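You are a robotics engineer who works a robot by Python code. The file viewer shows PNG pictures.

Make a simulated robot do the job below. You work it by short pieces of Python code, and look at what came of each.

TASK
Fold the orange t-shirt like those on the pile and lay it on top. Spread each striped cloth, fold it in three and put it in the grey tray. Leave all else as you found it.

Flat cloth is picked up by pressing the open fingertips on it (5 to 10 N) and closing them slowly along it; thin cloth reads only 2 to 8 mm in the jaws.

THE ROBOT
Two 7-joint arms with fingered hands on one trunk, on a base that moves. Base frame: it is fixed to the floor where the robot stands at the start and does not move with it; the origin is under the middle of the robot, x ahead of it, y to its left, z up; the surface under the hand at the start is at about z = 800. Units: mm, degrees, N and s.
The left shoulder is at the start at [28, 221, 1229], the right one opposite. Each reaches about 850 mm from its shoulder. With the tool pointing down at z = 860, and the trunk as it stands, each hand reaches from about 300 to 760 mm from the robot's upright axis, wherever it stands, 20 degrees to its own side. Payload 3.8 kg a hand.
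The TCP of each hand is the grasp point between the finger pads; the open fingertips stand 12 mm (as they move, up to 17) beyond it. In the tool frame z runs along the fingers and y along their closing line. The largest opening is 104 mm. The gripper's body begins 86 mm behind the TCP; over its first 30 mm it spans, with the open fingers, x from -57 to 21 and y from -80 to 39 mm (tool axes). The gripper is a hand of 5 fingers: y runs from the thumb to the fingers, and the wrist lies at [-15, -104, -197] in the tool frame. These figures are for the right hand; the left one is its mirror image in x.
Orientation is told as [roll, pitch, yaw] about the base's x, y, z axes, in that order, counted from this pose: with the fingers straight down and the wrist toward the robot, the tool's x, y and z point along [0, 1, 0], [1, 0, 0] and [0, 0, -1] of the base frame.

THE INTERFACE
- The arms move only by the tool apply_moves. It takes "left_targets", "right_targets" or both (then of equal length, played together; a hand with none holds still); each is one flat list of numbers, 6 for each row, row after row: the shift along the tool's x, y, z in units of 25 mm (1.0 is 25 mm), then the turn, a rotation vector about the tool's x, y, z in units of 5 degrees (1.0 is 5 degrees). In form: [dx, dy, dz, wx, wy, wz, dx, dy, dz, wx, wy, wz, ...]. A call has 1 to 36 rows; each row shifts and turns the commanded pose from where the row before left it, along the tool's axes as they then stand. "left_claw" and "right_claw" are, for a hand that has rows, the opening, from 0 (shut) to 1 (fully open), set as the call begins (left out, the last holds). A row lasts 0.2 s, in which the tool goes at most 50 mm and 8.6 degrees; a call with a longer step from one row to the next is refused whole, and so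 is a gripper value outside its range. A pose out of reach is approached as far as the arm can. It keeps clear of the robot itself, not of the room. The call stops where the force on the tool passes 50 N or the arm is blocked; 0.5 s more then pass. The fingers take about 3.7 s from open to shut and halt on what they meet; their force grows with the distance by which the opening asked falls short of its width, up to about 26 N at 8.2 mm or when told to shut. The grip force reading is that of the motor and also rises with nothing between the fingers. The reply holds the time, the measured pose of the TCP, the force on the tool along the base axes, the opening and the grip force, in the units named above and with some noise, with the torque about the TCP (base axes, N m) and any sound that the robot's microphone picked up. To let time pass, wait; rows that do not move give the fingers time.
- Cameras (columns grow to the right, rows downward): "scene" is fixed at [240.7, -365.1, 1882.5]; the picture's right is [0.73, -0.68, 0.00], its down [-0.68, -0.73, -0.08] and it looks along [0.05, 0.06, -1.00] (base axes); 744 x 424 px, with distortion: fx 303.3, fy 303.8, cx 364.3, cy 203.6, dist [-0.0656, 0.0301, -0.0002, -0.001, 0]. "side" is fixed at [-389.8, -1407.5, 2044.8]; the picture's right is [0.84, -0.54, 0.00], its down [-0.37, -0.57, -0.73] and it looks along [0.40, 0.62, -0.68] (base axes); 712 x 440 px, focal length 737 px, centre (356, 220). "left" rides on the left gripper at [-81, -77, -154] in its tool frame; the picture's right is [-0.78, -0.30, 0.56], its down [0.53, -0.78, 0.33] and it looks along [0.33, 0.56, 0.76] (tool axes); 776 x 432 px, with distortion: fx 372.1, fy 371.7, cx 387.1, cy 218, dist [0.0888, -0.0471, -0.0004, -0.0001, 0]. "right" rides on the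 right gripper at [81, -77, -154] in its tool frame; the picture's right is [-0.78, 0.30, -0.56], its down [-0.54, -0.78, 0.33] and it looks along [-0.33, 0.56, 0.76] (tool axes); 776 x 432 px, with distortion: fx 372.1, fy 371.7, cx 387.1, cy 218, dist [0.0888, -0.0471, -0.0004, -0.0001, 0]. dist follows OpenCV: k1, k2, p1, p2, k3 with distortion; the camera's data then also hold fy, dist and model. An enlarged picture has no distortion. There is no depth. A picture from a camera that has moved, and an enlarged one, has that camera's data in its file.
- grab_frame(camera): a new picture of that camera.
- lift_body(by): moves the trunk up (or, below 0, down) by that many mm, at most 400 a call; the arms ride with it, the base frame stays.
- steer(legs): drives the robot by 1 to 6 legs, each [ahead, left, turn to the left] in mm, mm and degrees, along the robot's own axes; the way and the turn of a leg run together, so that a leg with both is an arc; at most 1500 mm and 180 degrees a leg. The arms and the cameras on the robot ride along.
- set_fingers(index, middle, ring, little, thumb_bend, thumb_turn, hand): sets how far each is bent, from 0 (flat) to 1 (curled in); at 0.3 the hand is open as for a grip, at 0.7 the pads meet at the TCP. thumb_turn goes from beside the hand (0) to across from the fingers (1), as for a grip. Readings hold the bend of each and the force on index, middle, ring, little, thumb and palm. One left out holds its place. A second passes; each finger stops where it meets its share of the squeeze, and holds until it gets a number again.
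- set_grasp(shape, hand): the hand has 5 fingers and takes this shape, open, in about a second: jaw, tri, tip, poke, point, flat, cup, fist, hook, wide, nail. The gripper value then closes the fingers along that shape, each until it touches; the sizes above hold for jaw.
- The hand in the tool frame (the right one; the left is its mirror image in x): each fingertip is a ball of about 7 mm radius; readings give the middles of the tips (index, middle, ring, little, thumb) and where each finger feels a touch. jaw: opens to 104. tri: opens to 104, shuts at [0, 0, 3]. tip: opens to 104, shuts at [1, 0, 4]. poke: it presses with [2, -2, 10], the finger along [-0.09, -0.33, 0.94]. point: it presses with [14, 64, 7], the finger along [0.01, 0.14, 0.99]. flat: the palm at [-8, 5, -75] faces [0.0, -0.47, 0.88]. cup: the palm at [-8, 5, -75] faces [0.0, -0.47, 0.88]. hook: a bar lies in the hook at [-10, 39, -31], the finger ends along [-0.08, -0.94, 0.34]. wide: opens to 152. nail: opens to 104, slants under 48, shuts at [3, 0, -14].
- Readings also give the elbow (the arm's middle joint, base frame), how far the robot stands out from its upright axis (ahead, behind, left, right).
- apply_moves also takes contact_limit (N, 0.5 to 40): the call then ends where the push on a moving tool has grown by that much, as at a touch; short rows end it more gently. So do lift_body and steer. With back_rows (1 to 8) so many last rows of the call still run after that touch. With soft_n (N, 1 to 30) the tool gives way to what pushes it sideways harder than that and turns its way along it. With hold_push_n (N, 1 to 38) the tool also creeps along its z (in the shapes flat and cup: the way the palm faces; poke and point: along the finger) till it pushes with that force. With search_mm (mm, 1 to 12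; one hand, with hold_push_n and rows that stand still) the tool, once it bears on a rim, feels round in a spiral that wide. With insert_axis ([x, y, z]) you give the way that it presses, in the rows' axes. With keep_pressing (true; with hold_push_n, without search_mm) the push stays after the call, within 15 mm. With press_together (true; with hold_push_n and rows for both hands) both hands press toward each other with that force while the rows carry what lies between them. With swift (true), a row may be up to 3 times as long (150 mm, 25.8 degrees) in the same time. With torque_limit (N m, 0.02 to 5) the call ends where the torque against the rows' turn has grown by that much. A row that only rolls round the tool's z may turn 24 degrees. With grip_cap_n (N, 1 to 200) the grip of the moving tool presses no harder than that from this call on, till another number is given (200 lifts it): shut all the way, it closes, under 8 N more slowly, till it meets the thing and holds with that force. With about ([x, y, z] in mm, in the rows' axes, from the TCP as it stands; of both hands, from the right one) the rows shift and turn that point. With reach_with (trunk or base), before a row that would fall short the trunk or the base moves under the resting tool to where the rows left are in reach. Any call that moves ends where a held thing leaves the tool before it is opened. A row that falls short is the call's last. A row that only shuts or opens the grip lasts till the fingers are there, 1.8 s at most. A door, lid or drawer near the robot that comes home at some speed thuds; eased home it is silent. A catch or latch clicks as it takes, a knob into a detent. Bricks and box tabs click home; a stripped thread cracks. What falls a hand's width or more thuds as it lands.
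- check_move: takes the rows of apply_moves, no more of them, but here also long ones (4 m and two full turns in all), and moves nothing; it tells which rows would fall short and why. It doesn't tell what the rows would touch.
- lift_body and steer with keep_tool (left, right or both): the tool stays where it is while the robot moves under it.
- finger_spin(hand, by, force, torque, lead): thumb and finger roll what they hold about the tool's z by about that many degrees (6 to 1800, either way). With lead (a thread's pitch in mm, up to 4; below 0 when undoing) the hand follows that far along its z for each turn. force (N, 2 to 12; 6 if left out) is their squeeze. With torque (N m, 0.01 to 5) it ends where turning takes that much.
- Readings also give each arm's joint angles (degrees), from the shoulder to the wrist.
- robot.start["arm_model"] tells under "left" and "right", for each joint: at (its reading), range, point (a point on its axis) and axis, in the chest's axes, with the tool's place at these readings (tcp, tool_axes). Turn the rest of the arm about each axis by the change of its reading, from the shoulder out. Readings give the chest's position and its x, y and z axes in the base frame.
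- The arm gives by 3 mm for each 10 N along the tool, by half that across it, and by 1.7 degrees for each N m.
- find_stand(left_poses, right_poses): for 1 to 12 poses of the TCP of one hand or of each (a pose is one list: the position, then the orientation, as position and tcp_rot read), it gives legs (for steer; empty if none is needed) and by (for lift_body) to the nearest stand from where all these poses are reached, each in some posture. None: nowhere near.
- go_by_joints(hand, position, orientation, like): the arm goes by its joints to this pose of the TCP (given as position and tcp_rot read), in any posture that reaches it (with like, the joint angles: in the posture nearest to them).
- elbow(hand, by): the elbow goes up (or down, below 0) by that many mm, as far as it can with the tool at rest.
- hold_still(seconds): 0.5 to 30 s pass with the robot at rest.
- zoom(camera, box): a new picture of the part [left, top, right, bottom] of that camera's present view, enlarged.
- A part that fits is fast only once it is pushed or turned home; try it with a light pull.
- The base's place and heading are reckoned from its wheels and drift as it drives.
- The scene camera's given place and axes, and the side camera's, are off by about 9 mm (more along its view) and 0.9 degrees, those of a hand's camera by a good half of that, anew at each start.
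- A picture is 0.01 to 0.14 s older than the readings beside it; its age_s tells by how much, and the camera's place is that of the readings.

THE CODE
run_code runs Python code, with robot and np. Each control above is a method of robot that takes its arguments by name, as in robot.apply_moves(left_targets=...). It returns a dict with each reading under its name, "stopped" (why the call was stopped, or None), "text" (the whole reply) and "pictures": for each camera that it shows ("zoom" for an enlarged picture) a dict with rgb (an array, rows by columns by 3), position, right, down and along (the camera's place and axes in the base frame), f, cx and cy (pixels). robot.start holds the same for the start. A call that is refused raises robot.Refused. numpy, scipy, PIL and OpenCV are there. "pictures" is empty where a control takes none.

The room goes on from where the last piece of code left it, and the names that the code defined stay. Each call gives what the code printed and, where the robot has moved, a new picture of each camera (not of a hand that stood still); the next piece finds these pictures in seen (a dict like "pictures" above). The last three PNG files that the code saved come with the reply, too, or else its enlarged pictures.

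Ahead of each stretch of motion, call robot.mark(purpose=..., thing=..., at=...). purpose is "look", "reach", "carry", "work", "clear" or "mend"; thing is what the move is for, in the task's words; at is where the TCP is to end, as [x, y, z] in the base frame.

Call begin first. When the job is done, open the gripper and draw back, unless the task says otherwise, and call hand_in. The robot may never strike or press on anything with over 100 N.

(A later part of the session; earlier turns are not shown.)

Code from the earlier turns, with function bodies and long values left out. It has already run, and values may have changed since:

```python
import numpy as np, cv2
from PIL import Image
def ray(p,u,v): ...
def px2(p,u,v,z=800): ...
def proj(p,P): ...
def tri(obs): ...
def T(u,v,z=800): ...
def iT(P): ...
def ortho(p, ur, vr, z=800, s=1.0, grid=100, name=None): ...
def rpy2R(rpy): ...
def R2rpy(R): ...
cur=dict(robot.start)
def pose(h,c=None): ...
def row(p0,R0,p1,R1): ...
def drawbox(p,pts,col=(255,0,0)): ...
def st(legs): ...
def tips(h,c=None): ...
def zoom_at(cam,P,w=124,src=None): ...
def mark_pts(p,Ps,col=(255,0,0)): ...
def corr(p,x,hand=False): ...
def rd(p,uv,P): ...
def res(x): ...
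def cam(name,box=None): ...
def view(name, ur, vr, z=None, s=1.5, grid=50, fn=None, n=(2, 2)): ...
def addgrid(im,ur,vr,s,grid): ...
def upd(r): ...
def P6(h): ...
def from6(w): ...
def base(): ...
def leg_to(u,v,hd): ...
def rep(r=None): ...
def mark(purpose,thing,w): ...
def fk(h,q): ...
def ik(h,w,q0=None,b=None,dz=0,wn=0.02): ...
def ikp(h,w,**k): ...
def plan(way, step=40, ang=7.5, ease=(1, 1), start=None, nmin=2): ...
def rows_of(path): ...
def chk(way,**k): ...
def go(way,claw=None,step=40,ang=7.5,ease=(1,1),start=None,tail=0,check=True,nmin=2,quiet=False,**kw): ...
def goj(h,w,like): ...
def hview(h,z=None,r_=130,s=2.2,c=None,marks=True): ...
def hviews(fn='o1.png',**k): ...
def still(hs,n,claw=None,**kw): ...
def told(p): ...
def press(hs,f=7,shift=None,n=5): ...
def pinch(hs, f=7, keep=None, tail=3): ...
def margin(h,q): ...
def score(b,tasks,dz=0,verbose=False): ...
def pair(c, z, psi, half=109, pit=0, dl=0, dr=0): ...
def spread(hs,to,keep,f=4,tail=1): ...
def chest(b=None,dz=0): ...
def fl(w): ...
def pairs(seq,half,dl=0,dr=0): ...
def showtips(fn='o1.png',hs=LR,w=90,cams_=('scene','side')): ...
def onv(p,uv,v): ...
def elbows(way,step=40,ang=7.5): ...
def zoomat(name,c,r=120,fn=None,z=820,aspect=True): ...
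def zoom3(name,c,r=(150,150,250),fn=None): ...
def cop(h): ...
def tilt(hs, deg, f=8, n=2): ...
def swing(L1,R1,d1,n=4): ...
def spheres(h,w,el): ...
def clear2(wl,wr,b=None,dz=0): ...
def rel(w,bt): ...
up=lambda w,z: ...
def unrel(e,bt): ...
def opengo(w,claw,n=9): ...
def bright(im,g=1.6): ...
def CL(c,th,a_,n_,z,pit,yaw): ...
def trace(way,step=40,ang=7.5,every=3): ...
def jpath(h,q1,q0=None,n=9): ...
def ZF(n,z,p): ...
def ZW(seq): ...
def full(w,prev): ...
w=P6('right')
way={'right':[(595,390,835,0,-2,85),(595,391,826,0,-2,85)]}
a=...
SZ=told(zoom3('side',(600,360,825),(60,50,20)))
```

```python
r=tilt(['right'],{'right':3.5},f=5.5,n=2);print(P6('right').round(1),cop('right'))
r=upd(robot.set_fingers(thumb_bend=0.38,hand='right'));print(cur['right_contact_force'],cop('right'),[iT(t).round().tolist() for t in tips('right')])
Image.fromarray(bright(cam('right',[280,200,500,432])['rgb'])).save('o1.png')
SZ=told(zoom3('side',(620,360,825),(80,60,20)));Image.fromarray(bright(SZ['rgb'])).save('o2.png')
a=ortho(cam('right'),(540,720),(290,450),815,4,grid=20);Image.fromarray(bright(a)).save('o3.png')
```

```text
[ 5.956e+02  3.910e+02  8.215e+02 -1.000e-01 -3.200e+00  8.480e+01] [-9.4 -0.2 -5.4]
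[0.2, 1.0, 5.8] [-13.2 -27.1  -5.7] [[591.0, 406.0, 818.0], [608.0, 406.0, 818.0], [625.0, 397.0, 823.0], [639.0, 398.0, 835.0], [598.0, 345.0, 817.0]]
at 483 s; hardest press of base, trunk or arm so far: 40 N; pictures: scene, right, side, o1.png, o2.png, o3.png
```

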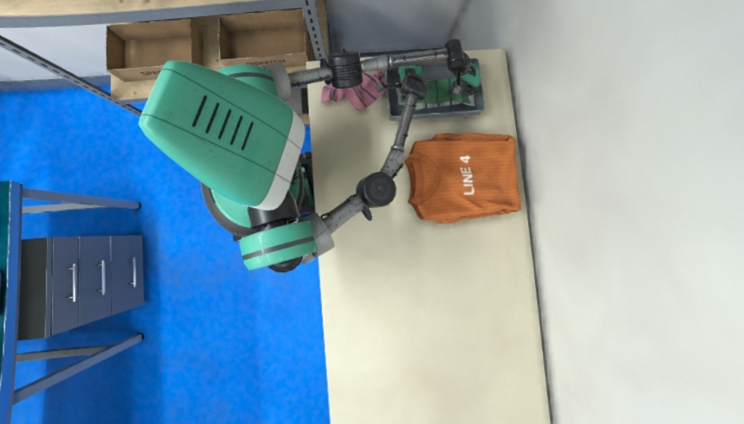

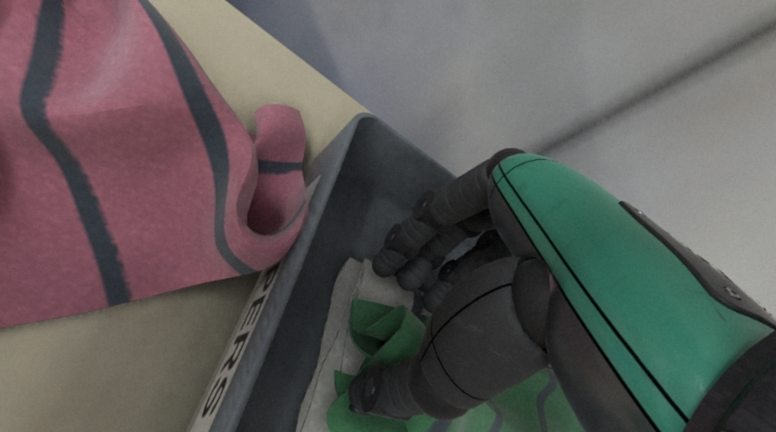

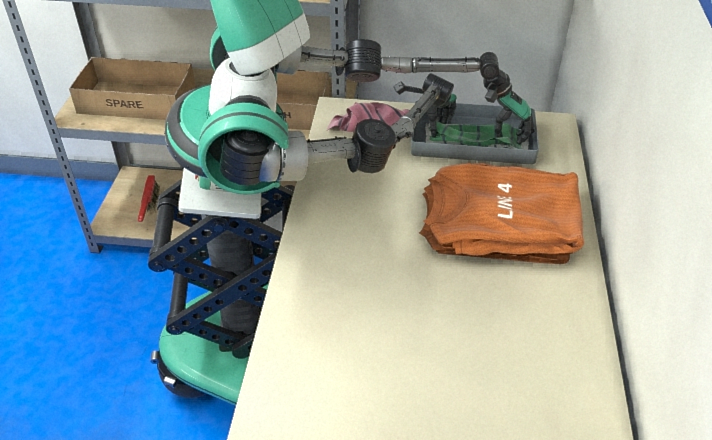

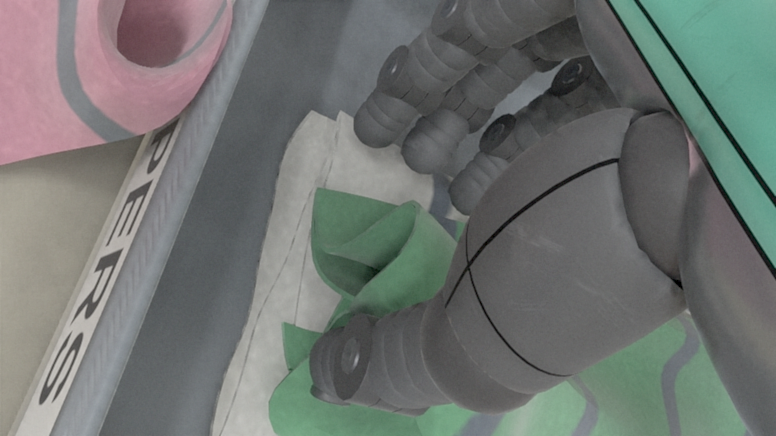

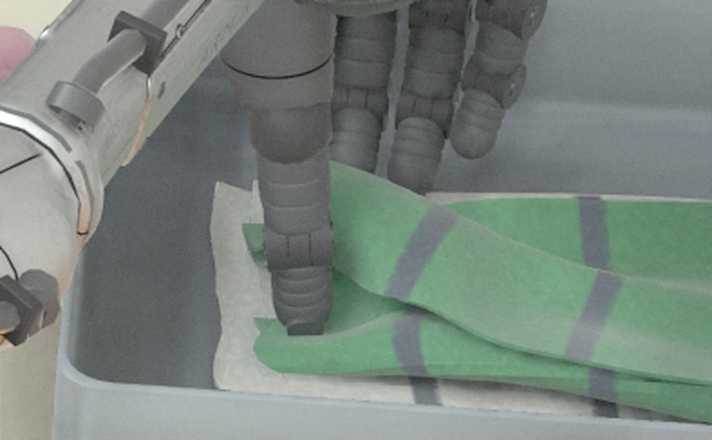

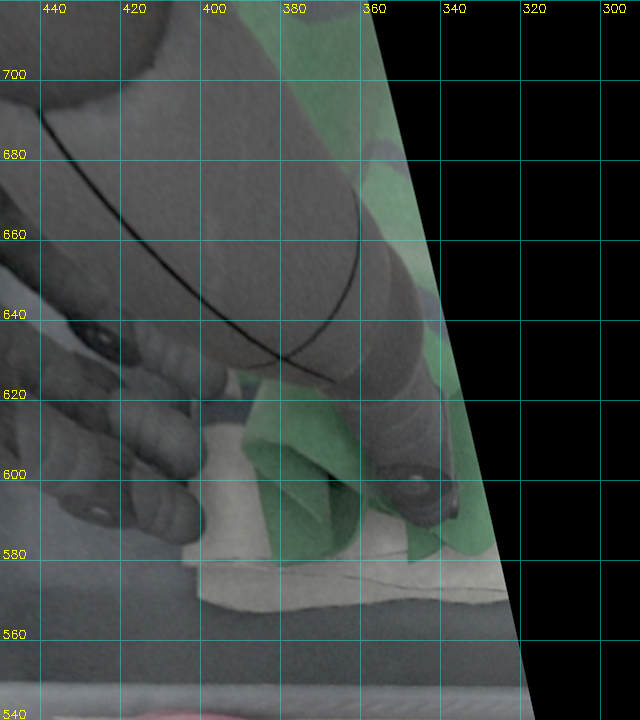

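```python
mark('mend','green striped cloth',(590,362,856))
r=go({'right':[(592,388,836,0,-3,85),(588,364,860,0,-1.5,85)]},claw={'right':0.3},step=14,check=False,quiet=True,tail=1);rep(r)
RC=cam('right',[250,200,520,432]);Image.fromarray(bright(RC['rgb'])).save('o1.png')
SZ=told(zoom3('side',(640,350,825),(100,60,20)));Image.fromarray(bright(SZ['rgb'])).save('o2.png')
a=ortho(cam('right'),(540,740),(270,450),815,4,grid=20);Image.fromarray(bright(a)).save('o3.png')
```

```text
stopped: None | t 484.3 []
left [802.7, 351.4, 812.0, -0.2, 6.7, -4.4] F [-0.1, -1.0, 4.2] w 41.2 g 0.2 ff [0.0, 0.0, 0.0, 0.0, 0.1, 0.0] q [83, 7, -39, 26, 43, -62, -8] el [397.0, 340.0, 1034.0]
right [587.9, 363.9, 857.6, 0.2, -1.9, 84.9] F [-0.4, -0.2, -0.4] w 31.0 g 0.1 ff [0.0, 0.1, 0.0, 0.0, 0.0, 0.0] q [92, -4, -86, 59, 88, -51, -12] el [483.0, -57.0, 1061.0]
base [104.9, 36.7, 12.3] chest [129.0, 39.0, 1111.0] tilt 11.0
at 484 s; hardest press of base, trunk or arm so far: 40 N; pictures: scene, right, side, o1.png, o2.png, o3.png
```

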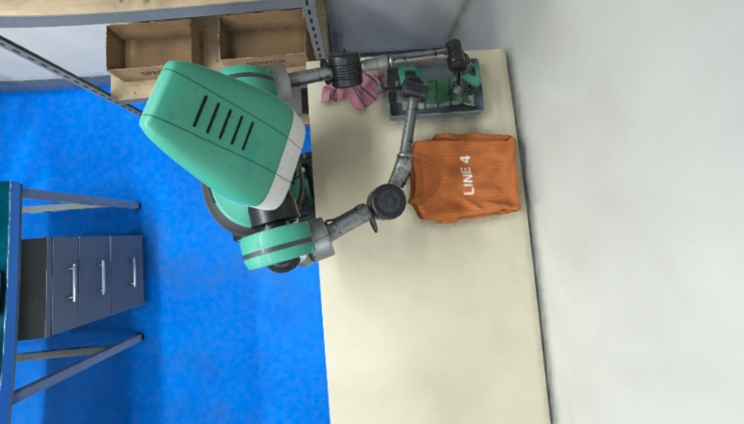

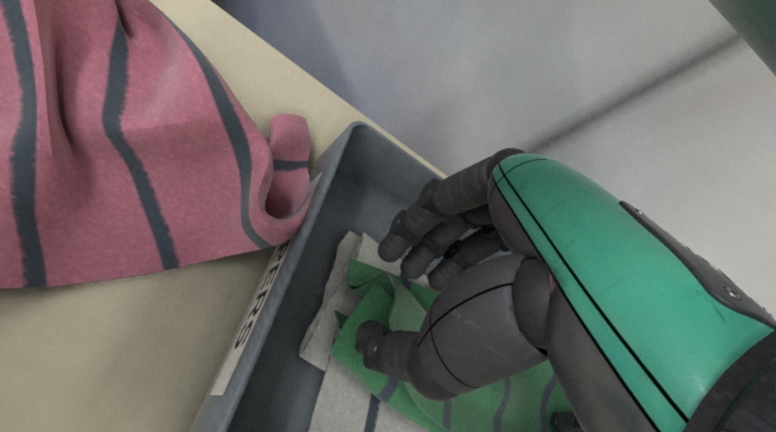

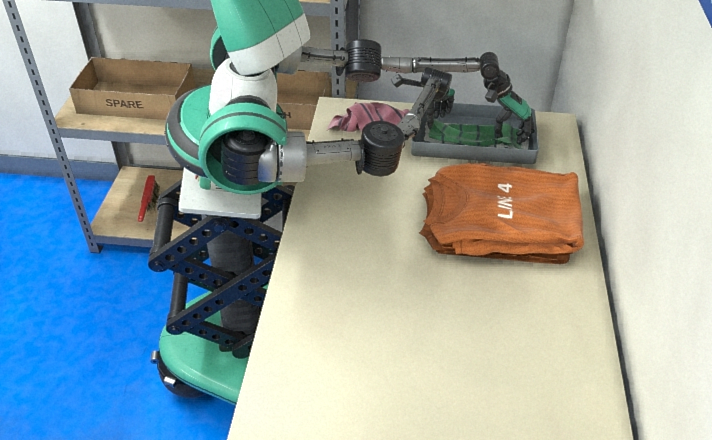

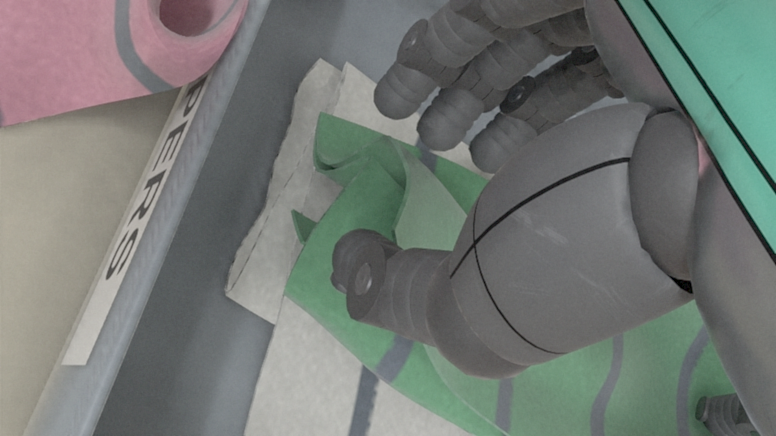

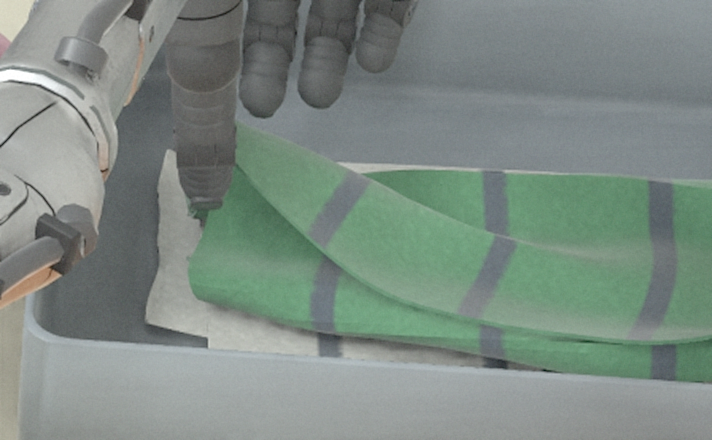

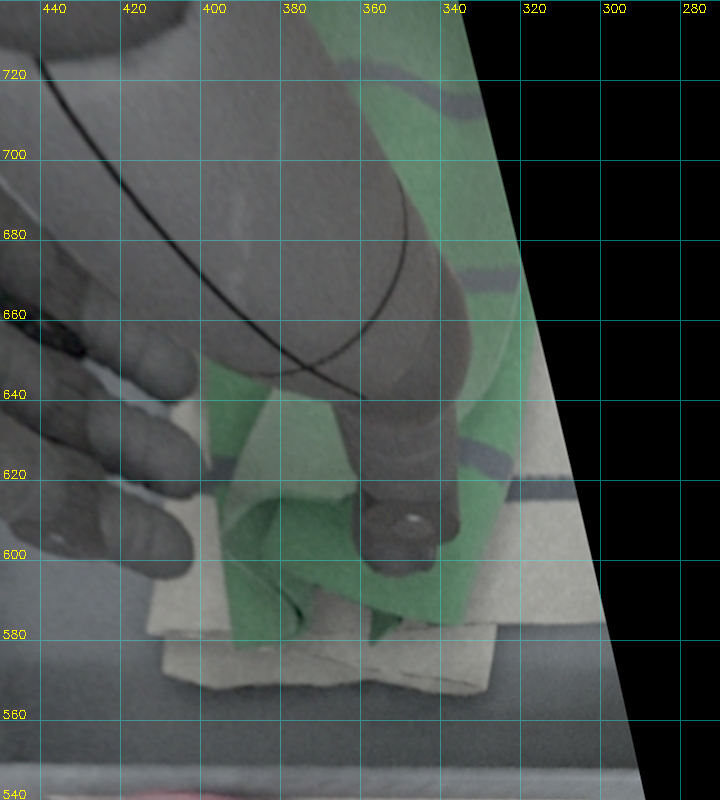

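```python
mark('mend','green striped cloth',(636,369,820))
way={'right':[(618,368,858,0,-1.5,87),(636,371,842,0,-1.5,88),(636,370,827,0,-1.5,88)]}
r=go(way,claw={'right':0.27},step=14,quiet=True)
r=press(['right'],8,n=4);rep(r);print(cop('right'));print([iT(t).round().tolist() for t in tips('right')])
RC=cam('right',[200,180,500,432]);Image.fromarray(bright(RC['rgb'])).save('o1.png')
SZ=told(zoom3('side',(640,350,825),(100,60,20)));Image.fromarray(bright(SZ['rgb'])).save('o2.png')
```

```text
rows 7 ['every row is in reach']
stopped: None | t 487.8 []
left [802.3, 351.3, 812.1, -0.2, 6.7, -4.4] F [0.5, -0.6, 4.1] w 41.2 g 0.3 ff [0.0, 0.1, 0.0, 0.0, 0.1, 0.0] q [83, 7, -39, 26, 43, -62, -8] el [397.0, 340.0, 1034.0]
right [635.7, 370.5, 818.9, -0.1, -1.3, 88.0] F [0.2, -0.1, 7.2] w 27.4 g 0.0 ff [0.1, 0.1, 0.0, 0.1, 0.0, 0.0] q [88, -18, -79, 27, 95, -54, -40] el [445.0, 4.0, 1048.0]
base [105.0, 36.7, 12.3] chest [129.0, 39.0, 1111.0] tilt 11.0
[-5.9 -9.7 -7.2]
[[631.0, 391.0, 816.0], [647.0, 392.0, 816.0], [664.0, 392.0, 818.0], [680.0, 391.0, 831.0], [636.0, 349.0, 816.0]]
at 488 s; hardest press of base, trunk or arm so far: 40 N; pictures: scene, right, side, o1.png, o2.png
```

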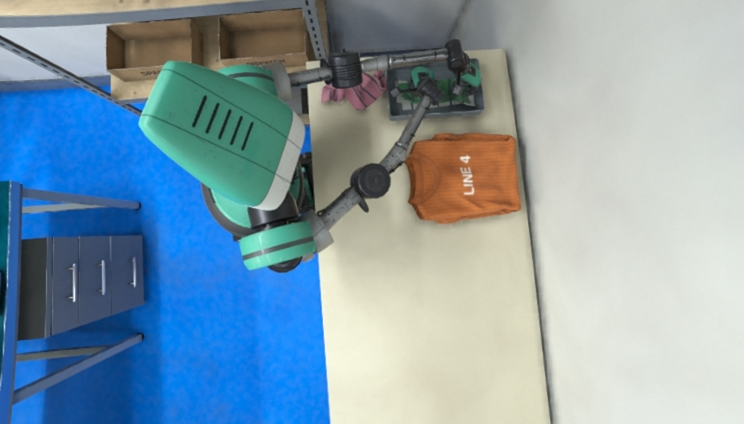

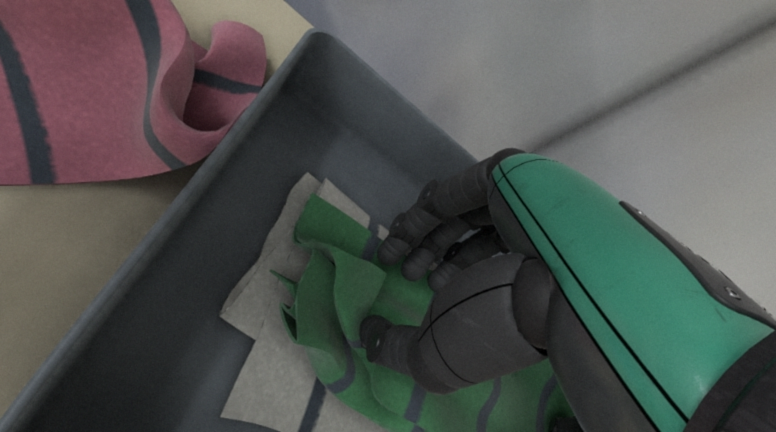

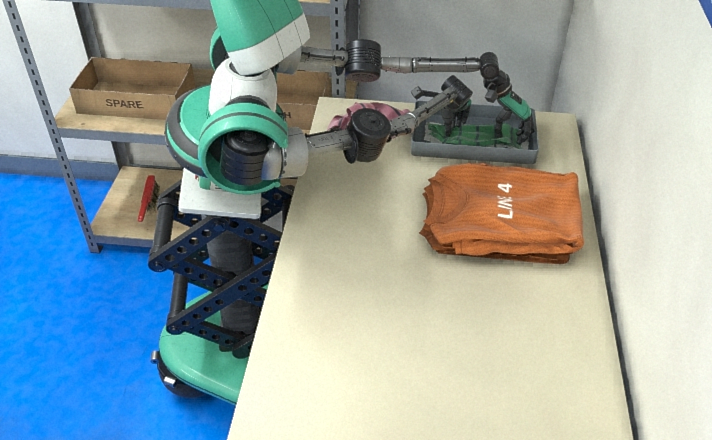

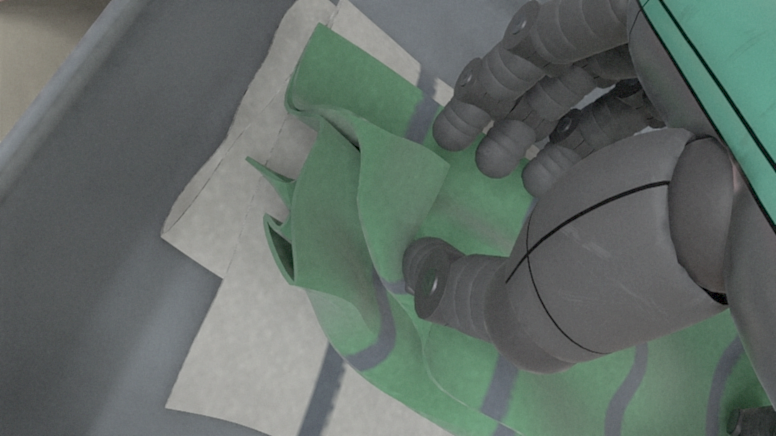

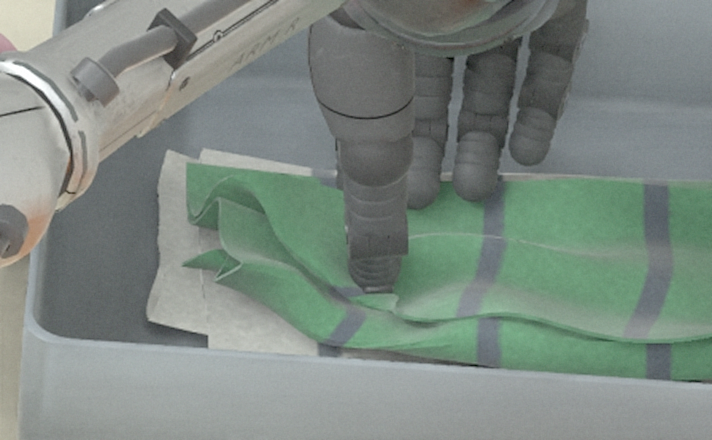

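```python
r=tilt(['right'],{'right':1.0},f=8,n=1);print(cop('right'))
r=still(['right'],6,claw={'right':0.52},hold_push_n=8);rep(r);print(cop('right'));print([iT(t).round().tolist() for t in tips('right')])
RC=cam('right',[200,150,500,432]);Image.fromarray(bright(RC['rgb'])).save('o1.png')
SZ=told(zoom3('side',(640,350,825),(100,60,20)));Image.fromarray(bright(SZ['rgb'])).save('o2.png')
```

```text
[-4.7 -4.9 -7.6]
stopped: None | t 492.0 []
left [802.1, 351.3, 812.2, -0.2, 6.7, -4.4] F [0.7, -0.3, 3.7] w 41.6 g 0.8 ff [0.1, 0.0, 0.0, 0.0, 0.0, 0.1] q [83, 7, -39, 26, 43, -62, -8] el [397.0, 340.0, 1034.0]
right [636.2, 369.9, 816.0, -0.3, -0.2, 88.0] F [-1.5, -1.6, 7.8] w 53.5 g 0.0 ff [0.1, 0.1, 0.0, 0.0, 0.1, 0.0] q [88, -20, -79, 23, 95, -55, -41] el [440.0, 13.0, 1051.0]
base [104.9, 36.7, 12.3] chest [129.0, 39.0, 1110.0] tilt 11.0
[ -0.7 -25.2  -7.8]
[[631.0, 405.0, 812.0], [648.0, 403.0, 812.0], [665.0, 404.0, 815.0], [680.0, 404.0, 828.0], [634.0, 336.0, 813.0]]
at 492 s; hardest press of base, trunk or arm so far: 40 N; pictures: scene, right, side, o1.png, o2.png
```

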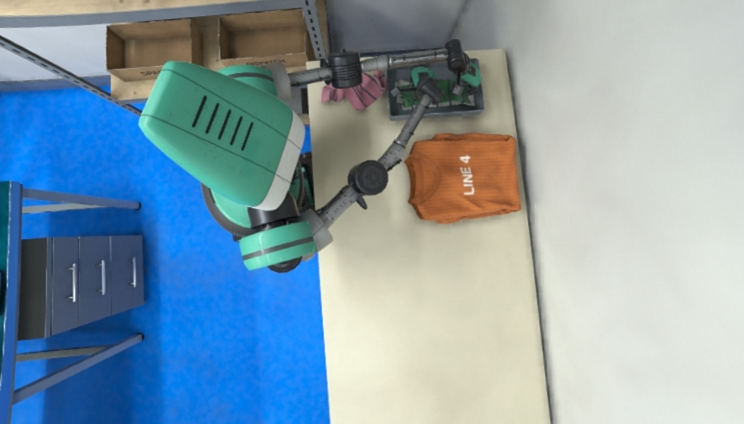

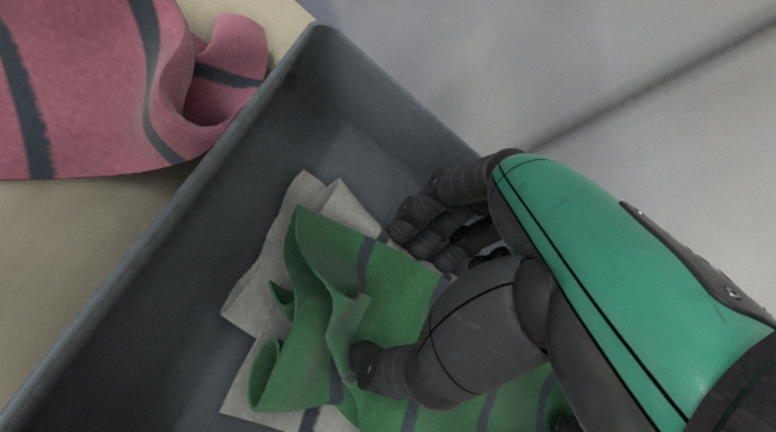

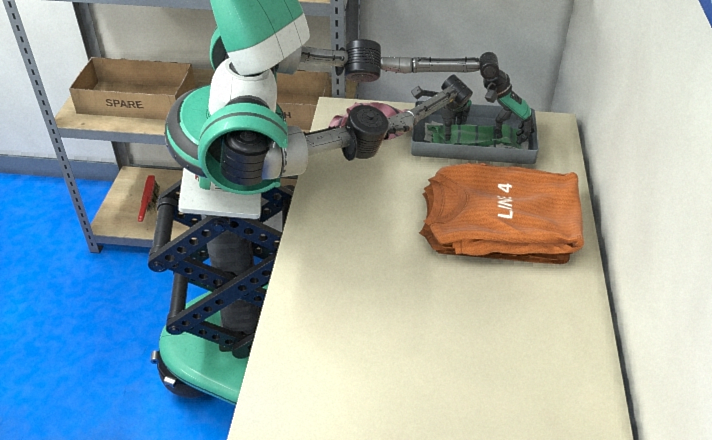

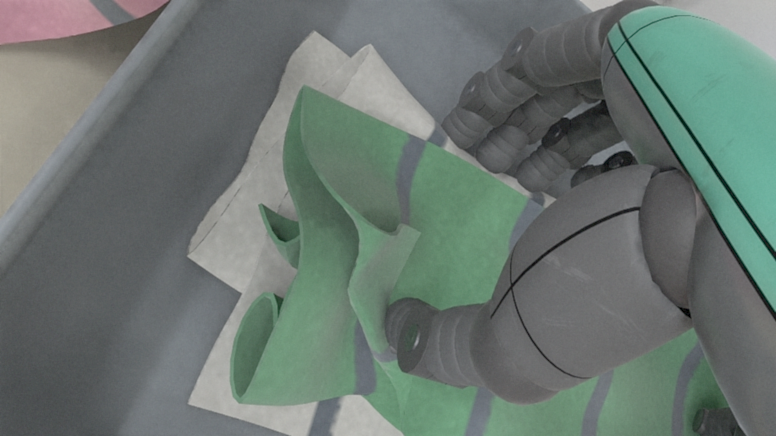

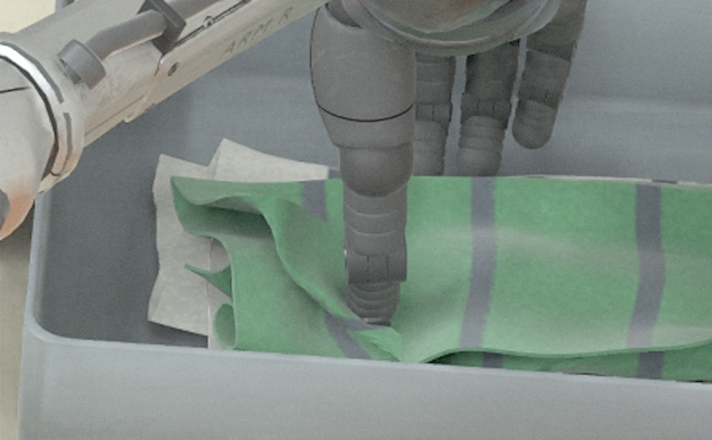

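```python
mark('clear','green striped cloth',(785,335,930))
way={'left':[(800,350,850,0,3,-3),(785,335,930,0,0,-6)],'right':[(632,366,860,0,-3,87),(590,340,935,0,-6,82)]}
elbows(way)
r=go(way,step=35,claw={'left':0.42,'right':0.46})
view('scene',(260,600),(200,520),z=815,s=2.6,fn='o1.png',n=(1,1),grid=50)
WD=zoom3('side',(700,350,830),(170,90,40));Image.fromarray(bright(WD['rgb'],1.3)).save('o2.png');WP=zoom3('side',(430,370,820),(120,80,30),'o3.png')
```

```text
left elbow v max 389.0 v min 349.0 z min 1014.0 last [372.0, 389.0, 1021.0]
right elbow v max -1.0 v min -98.0 z min 1052.0 last [496.0, -98.0, 1071.0]
rows 6 ['every row is in reach']
stopped: None | t 493.6 []
left [785.4, 335.3, 927.1, 0.2, 0.5, -5.6] F [0.1, -0.3, -0.4] w 44.2 g 0.0 ff [0.0, 0.0, 0.1, 0.0, 0.0, 0.0] q [79, 17, -37, 58, 42, -76, 3] el [374.0, 389.0, 1019.0]
right [591.3, 339.4, 930.5, 0.2, -6.4, 82.0] F [-0.5, 0.1, -1.0] w 47.9 g 0.0 ff [0.0, 0.0, 0.0, 0.0, 0.0, 0.0] q [99, 5, -85, 73, 89, -51, -3] el [500.0, -104.0, 1094.0]
base [104.9, 36.7, 12.3] chest [130.0, 40.0, 1111.0] tilt 11.0
at 494 s; hardest press of base, trunk or arm so far: 40 N; pictures: scene, right, left, side, o1.png, o2.png, o3.png
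```

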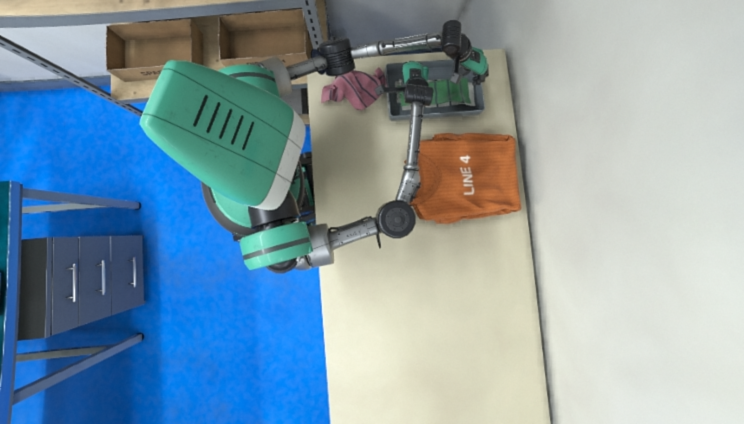

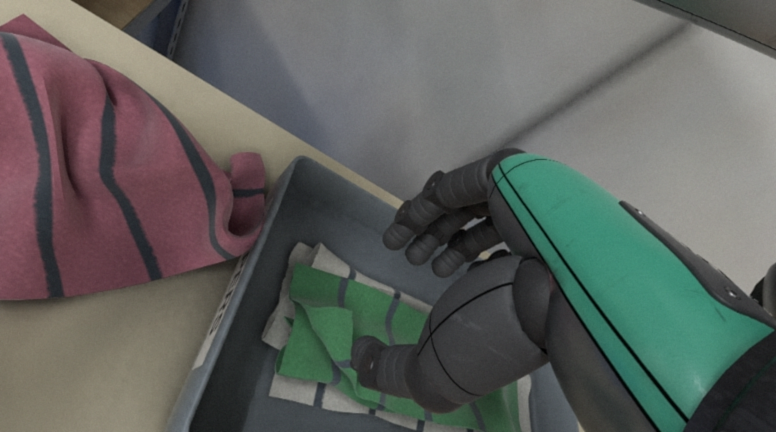

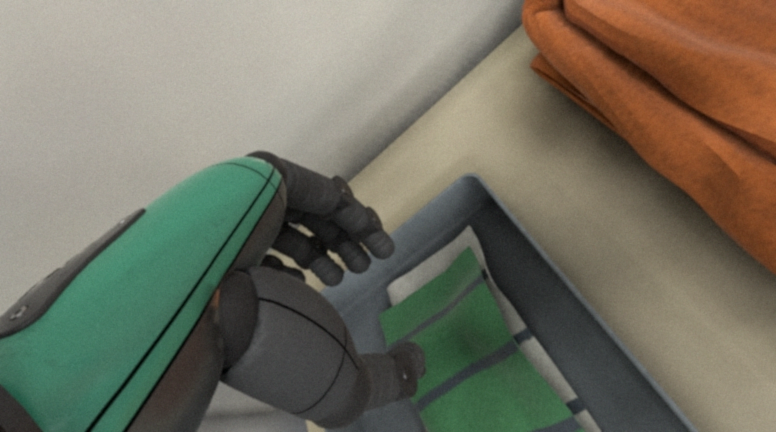

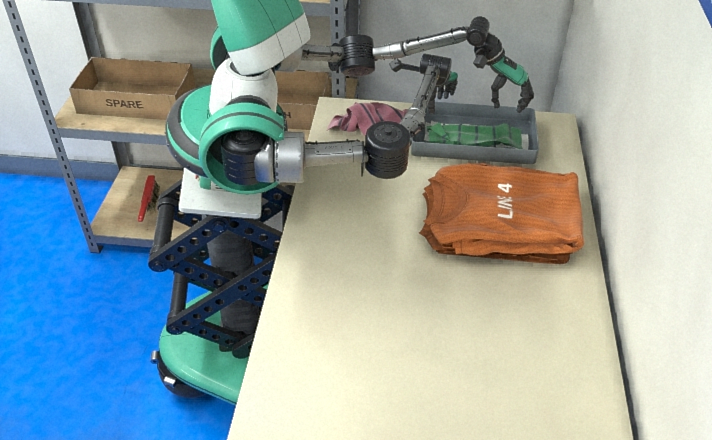

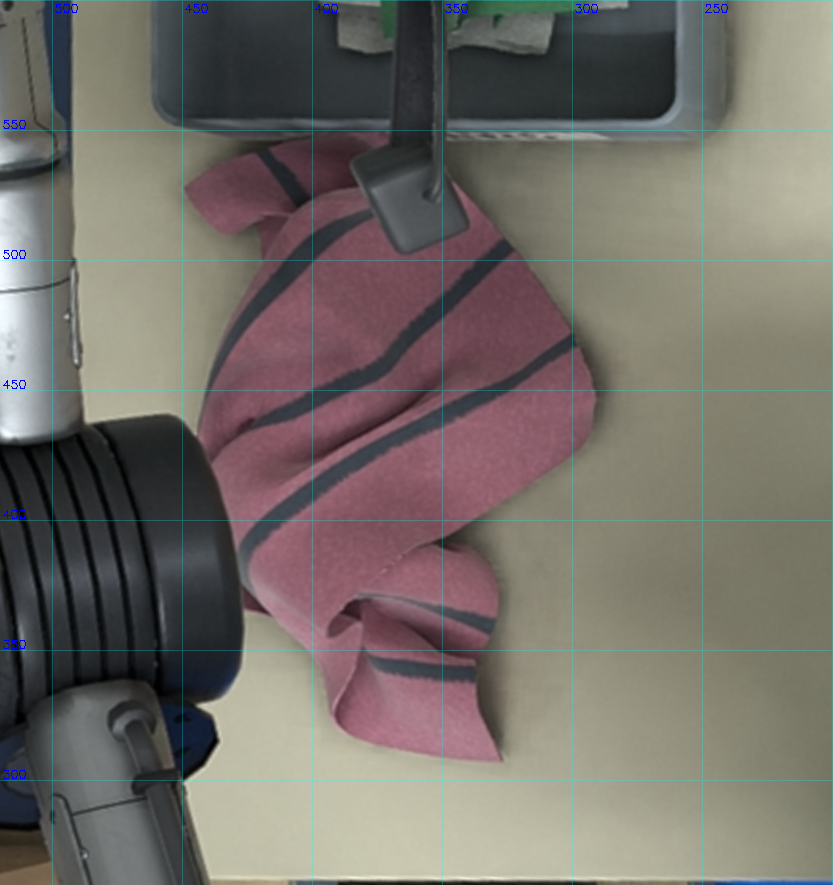

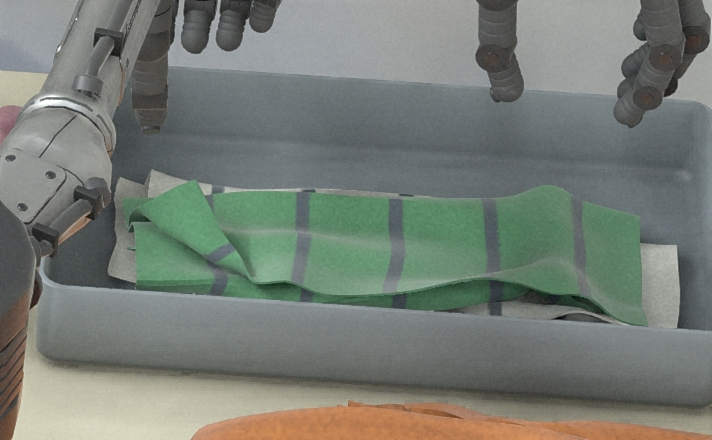

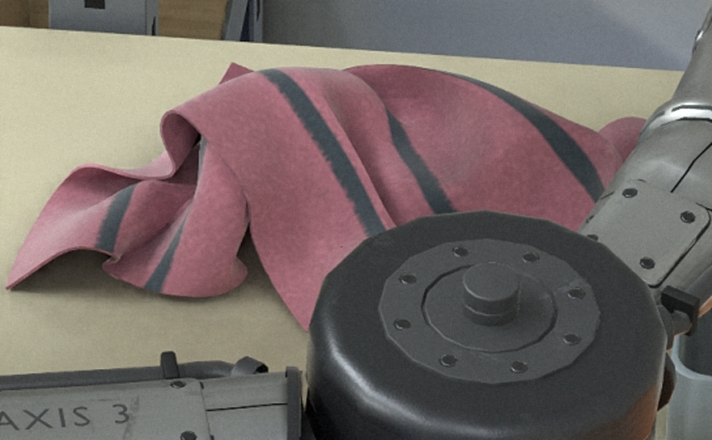

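```python
RC=cam('right',[240,220,460,432]);Image.fromarray(bright(RC['rgb'])).save('o1.png')
SZ=told(zoom3('side',(620,350,825),(70,60,20)));Image.fromarray(bright(SZ['rgb'])).save('o2.png')
a=ortho(cam('right'),(540,740),(270,450),815,4,grid=20);Image.fromarray(bright(a)).save('o3.png')
```

```text
at 494 s; hardest press of base, trunk or arm so far: 40 N; pictures: o1.png, o2.png, o3.png
```

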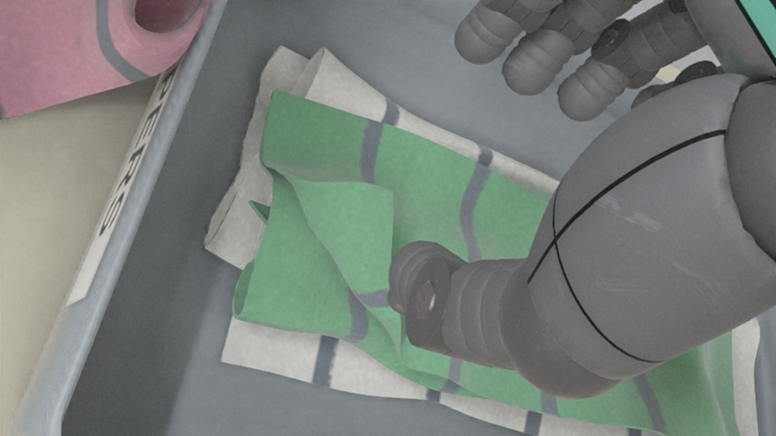

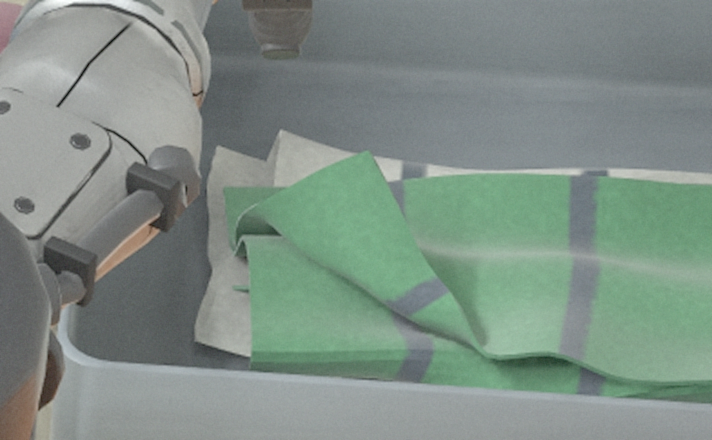

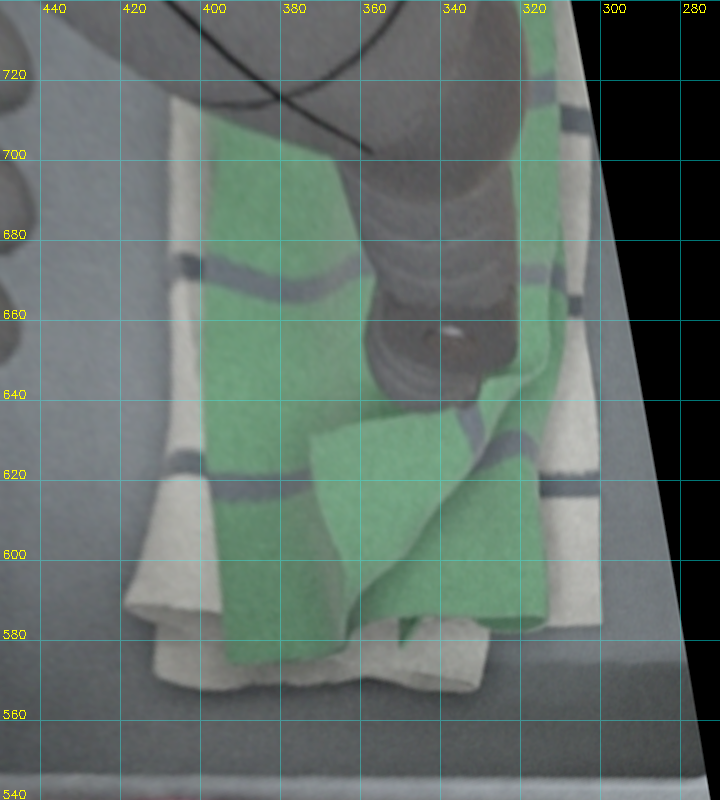

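```python
for nm,a_,b_ in [('tip',(369,152),(392,190)),('left fold corner',(225,187),(273,90)),('edge at crease',(485,352),(402,368)),('grey corner',(196,342),(205,248))]:
    X,e=tri([(SZ,*a_),(RC,*b_)]);print(nm,iT(X).round(),np.round(e,1))
PS=told(zoom3('scene',(345,360,815),(60,60,20)));Image.fromarray(bright(PS['rgb'],1.3)).save('o1.png')
PD=told(zoom3('side',(345,350,815),(60,50,20)));Image.fromarray(bright(PD['rgb'],1.3)).save('o2.png')
PR=cam('right',[0,0,300,320]);Image.fromarray(bright(PR['rgb'],1.3)).save('o3.png')
```

```text
tip [614. 358. 847.] [1.4 1.4]
left fold corner [577. 398. 803.] [0.4 0.4]
edge at crease [645. 311. 821.] [0.3 0.3]
grey corner [573. 335. 800.] [0.1 0.1]
at 494 s; hardest press of base, trunk or arm so far: 40 N; pictures: o1.png, o2.png, o3.png
```

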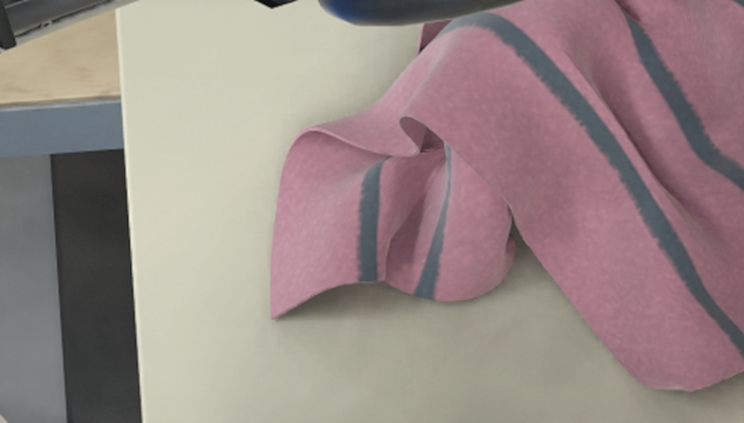

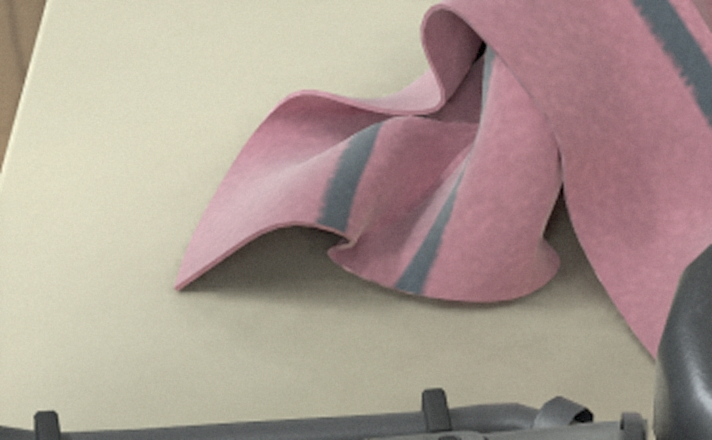

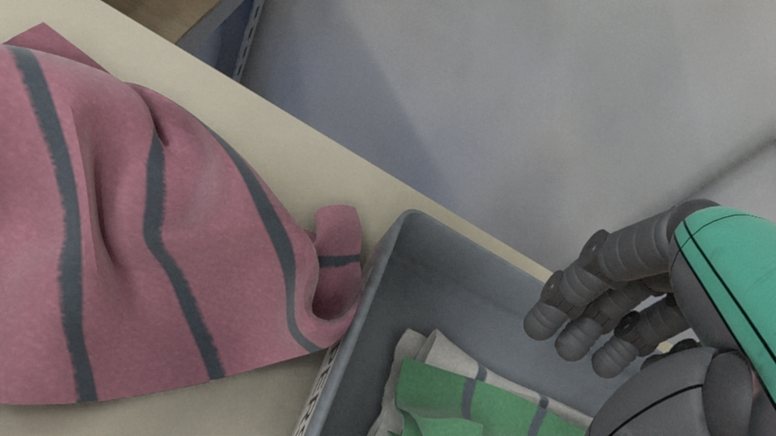

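```python
for nm,a_,b_ in [('tip',(273,319),(178,290)),('stripe1 edge',(367,281),(334,227)),('stripe1 inner',(378,163),(370,127)),('rim peak',(308,130),(298,93)),('rim valley',(417,155),(436,110)),('stripe2 edge',(425,298),(410,293)),('upper curl',(404,120),(425,20))]:
    X,e=tri([(PS,*a_),(PD,*b_)]);print(nm,iT(X).round(),np.round(e,1))
way={'right':[(622,388,890,0,-4,85),(628,392,848,0,-3,85),(626,386,834,0,-3,85),(612,356,832,0,-3,85),(597,326,828,0,-3,85),(592,320,850,0,-4,84),(585,325,930,0,-6,82)]}
chk(way);trace(way)
print({k:v for k,v in cur.items() if 'stand' in k or 'out' in k or 'ahead' in k});print(r['text'][-900:])
```

```text
tip [298. 347. 800.] [0.8 0.8]
stripe1 edge [333. 350. 818.] [0.1 0.1]
stripe1 inner [338. 391. 817.] [2. 2.]
rim peak [317. 406. 814.] [0.2 0.2]
rim valley [352. 389. 824.] [1.1 1.1]
stripe2 edge [351. 350. 802.] [0.6 0.6]
upper curl [350. 390. 848.] [1.2 1.2]
rows 10 ['every row is in reach']
right [598, 350, 927, 0, -6, 83] [99, 2, -85, 68, 91, -51, -7] [497, -88, 1093] 0
right [628, 392, 849, 0, -3, 85] [93, -18, -87, 31, 101, -50, -32] [450, 4, 1067] 0
right [591, 320, 854, 0, -4, 84] [92, 7, -88, 74, 86, -47, -7] [500, -115, 1058] 0
right [585, 325, 930, 0, -6, 82] [98, 8, -84, 78, 86, -52, -1] [504, -119, 1089] 0
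{'stands out': [800.0, 360.0, 370.0, 320.0], "left joints allow a turn about the tool's z of": [30.0, -40.0], "right joints allow a turn about the tool's z of": [100.0, -50.0], 'right hand out of reach, approached as far as the arm can': 'row 3 (row 3: the arm would meet the other arm; short by 3.0 mm and 5.0 degrees)'}
43.3]
right_contact_force: [-0.5, 0.1, -1.0]
right_wrist_torque: [0.05, -0.12, -0.04]
right_grip_width: 47.9
right_grip_force: 0.0
right_shape: jaw
right_bend: [0.52, 0.52, 0.51, 0.52, 0.5, 1.0]
right_finger forces: [0.0, 0.0, 0.0, 0.0, 0.0, 0.0]
right_fingertips: [[6.1, 30.8, 3.8], [-10.8, 31.9, 3.5], [-28.1, 32.4, 0.4], [-43.2, 33.7, -11.3], [1.3, -30.8, 2.0]]
right_joint angles: [98.8, 5.2, -84.9, 72.8, 88.9, -50.7, -3.3]
right_elbow: [325.1, -394.2, 1094.1]
left joints allow a turn about the tool's z of: [30.0, -40.0]
right joints allow a turn about the tool's z of: [100.0, -50.0]
trunk travel left (down, up): [-185.0, 271.0]
robot x, y, heading: [104.8, -37.0, -26.4]
stands out: [800.0, 360.0, 370.0, 320.0]
chest position: [126.2, -50.5, 1110.6]
chest axes: [[0.8775, -0.4396, -0.1916], [0.4479, 0.8941, 0.0], [0.1713, -0.0858, 0.9815]]
hardest press of base, trunk or arm so far: 40 N
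at 494 s; hardest press of base, trunk or arm so far: 40 N; pictures: scene, side
```

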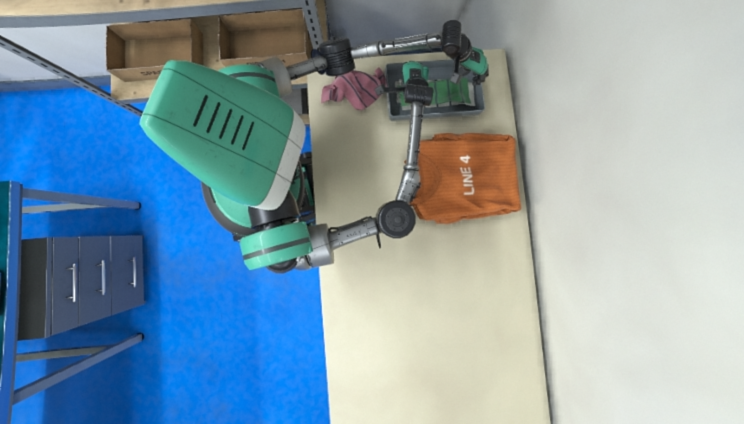

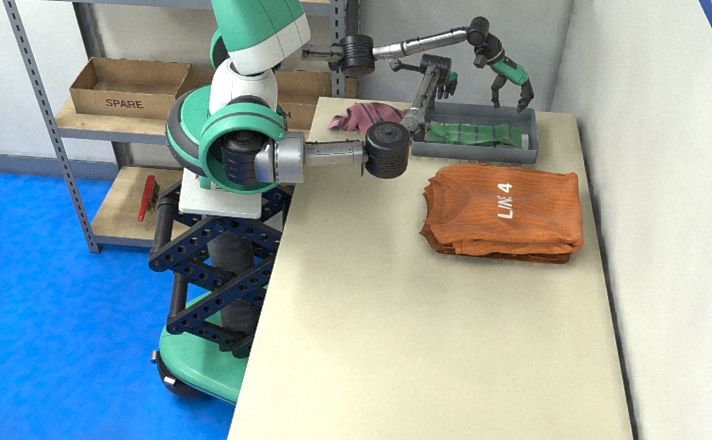

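```python
mark('mend','green striped cloth',(597,326,828))
r=go({'right':[(620,384,895,0,-5,85),(628,392,860,0,-4,85)]},claw={'right':0.04},step=16,nmin=8,ease=(1,0),quiet=True)
r=go({'right':[(628,391,842,0,-4,85),(625,382,833,0,-4,85),(612,356,832,0,-3,85),(597,326,828,0,-2,85)]},step=14,ease=(0,1),check=False,quiet=True);rep(r)
RC=cam('right',[240,160,500,432]);Image.fromarray(bright(RC['rgb'])).save('o1.png')
SZ=told(zoom3('side',(620,350,825),(70,60,20)));Image.fromarray(bright(SZ['rgb'])).save('o2.png')
```

```text
rows 8 ['every row is in reach']
stopped: None | t 498.2 []
left [785.5, 335.2, 926.6, 0.1, 0.5, -5.6] F [0.3, -0.3, -0.5] w 44.2 g 0.1 ff [0.1, 0.0, 0.0, 0.1, 0.1, 0.0] q [79, 17, -37, 58, 42, -76, 3] el [374.0, 389.0, 1019.0]
right [596.4, 326.0, 828.6, 0.4, -2.0, 84.6] F [-0.3, -0.2, -0.4] w 3.6 g 0.0 ff [0.0, 0.0, 0.1, 0.1, 0.0, 0.1] q [92, 4, -92, 67, 91, -46, -12] el [495.0, -96.0, 1057.0]
base [104.9, 36.7, 12.3] chest [130.0, 40.0, 1110.0] tilt 11.1
at 498 s; hardest press of base, trunk or arm so far: 40 N; pictures: scene, right, side, o1.png, o2.png
```

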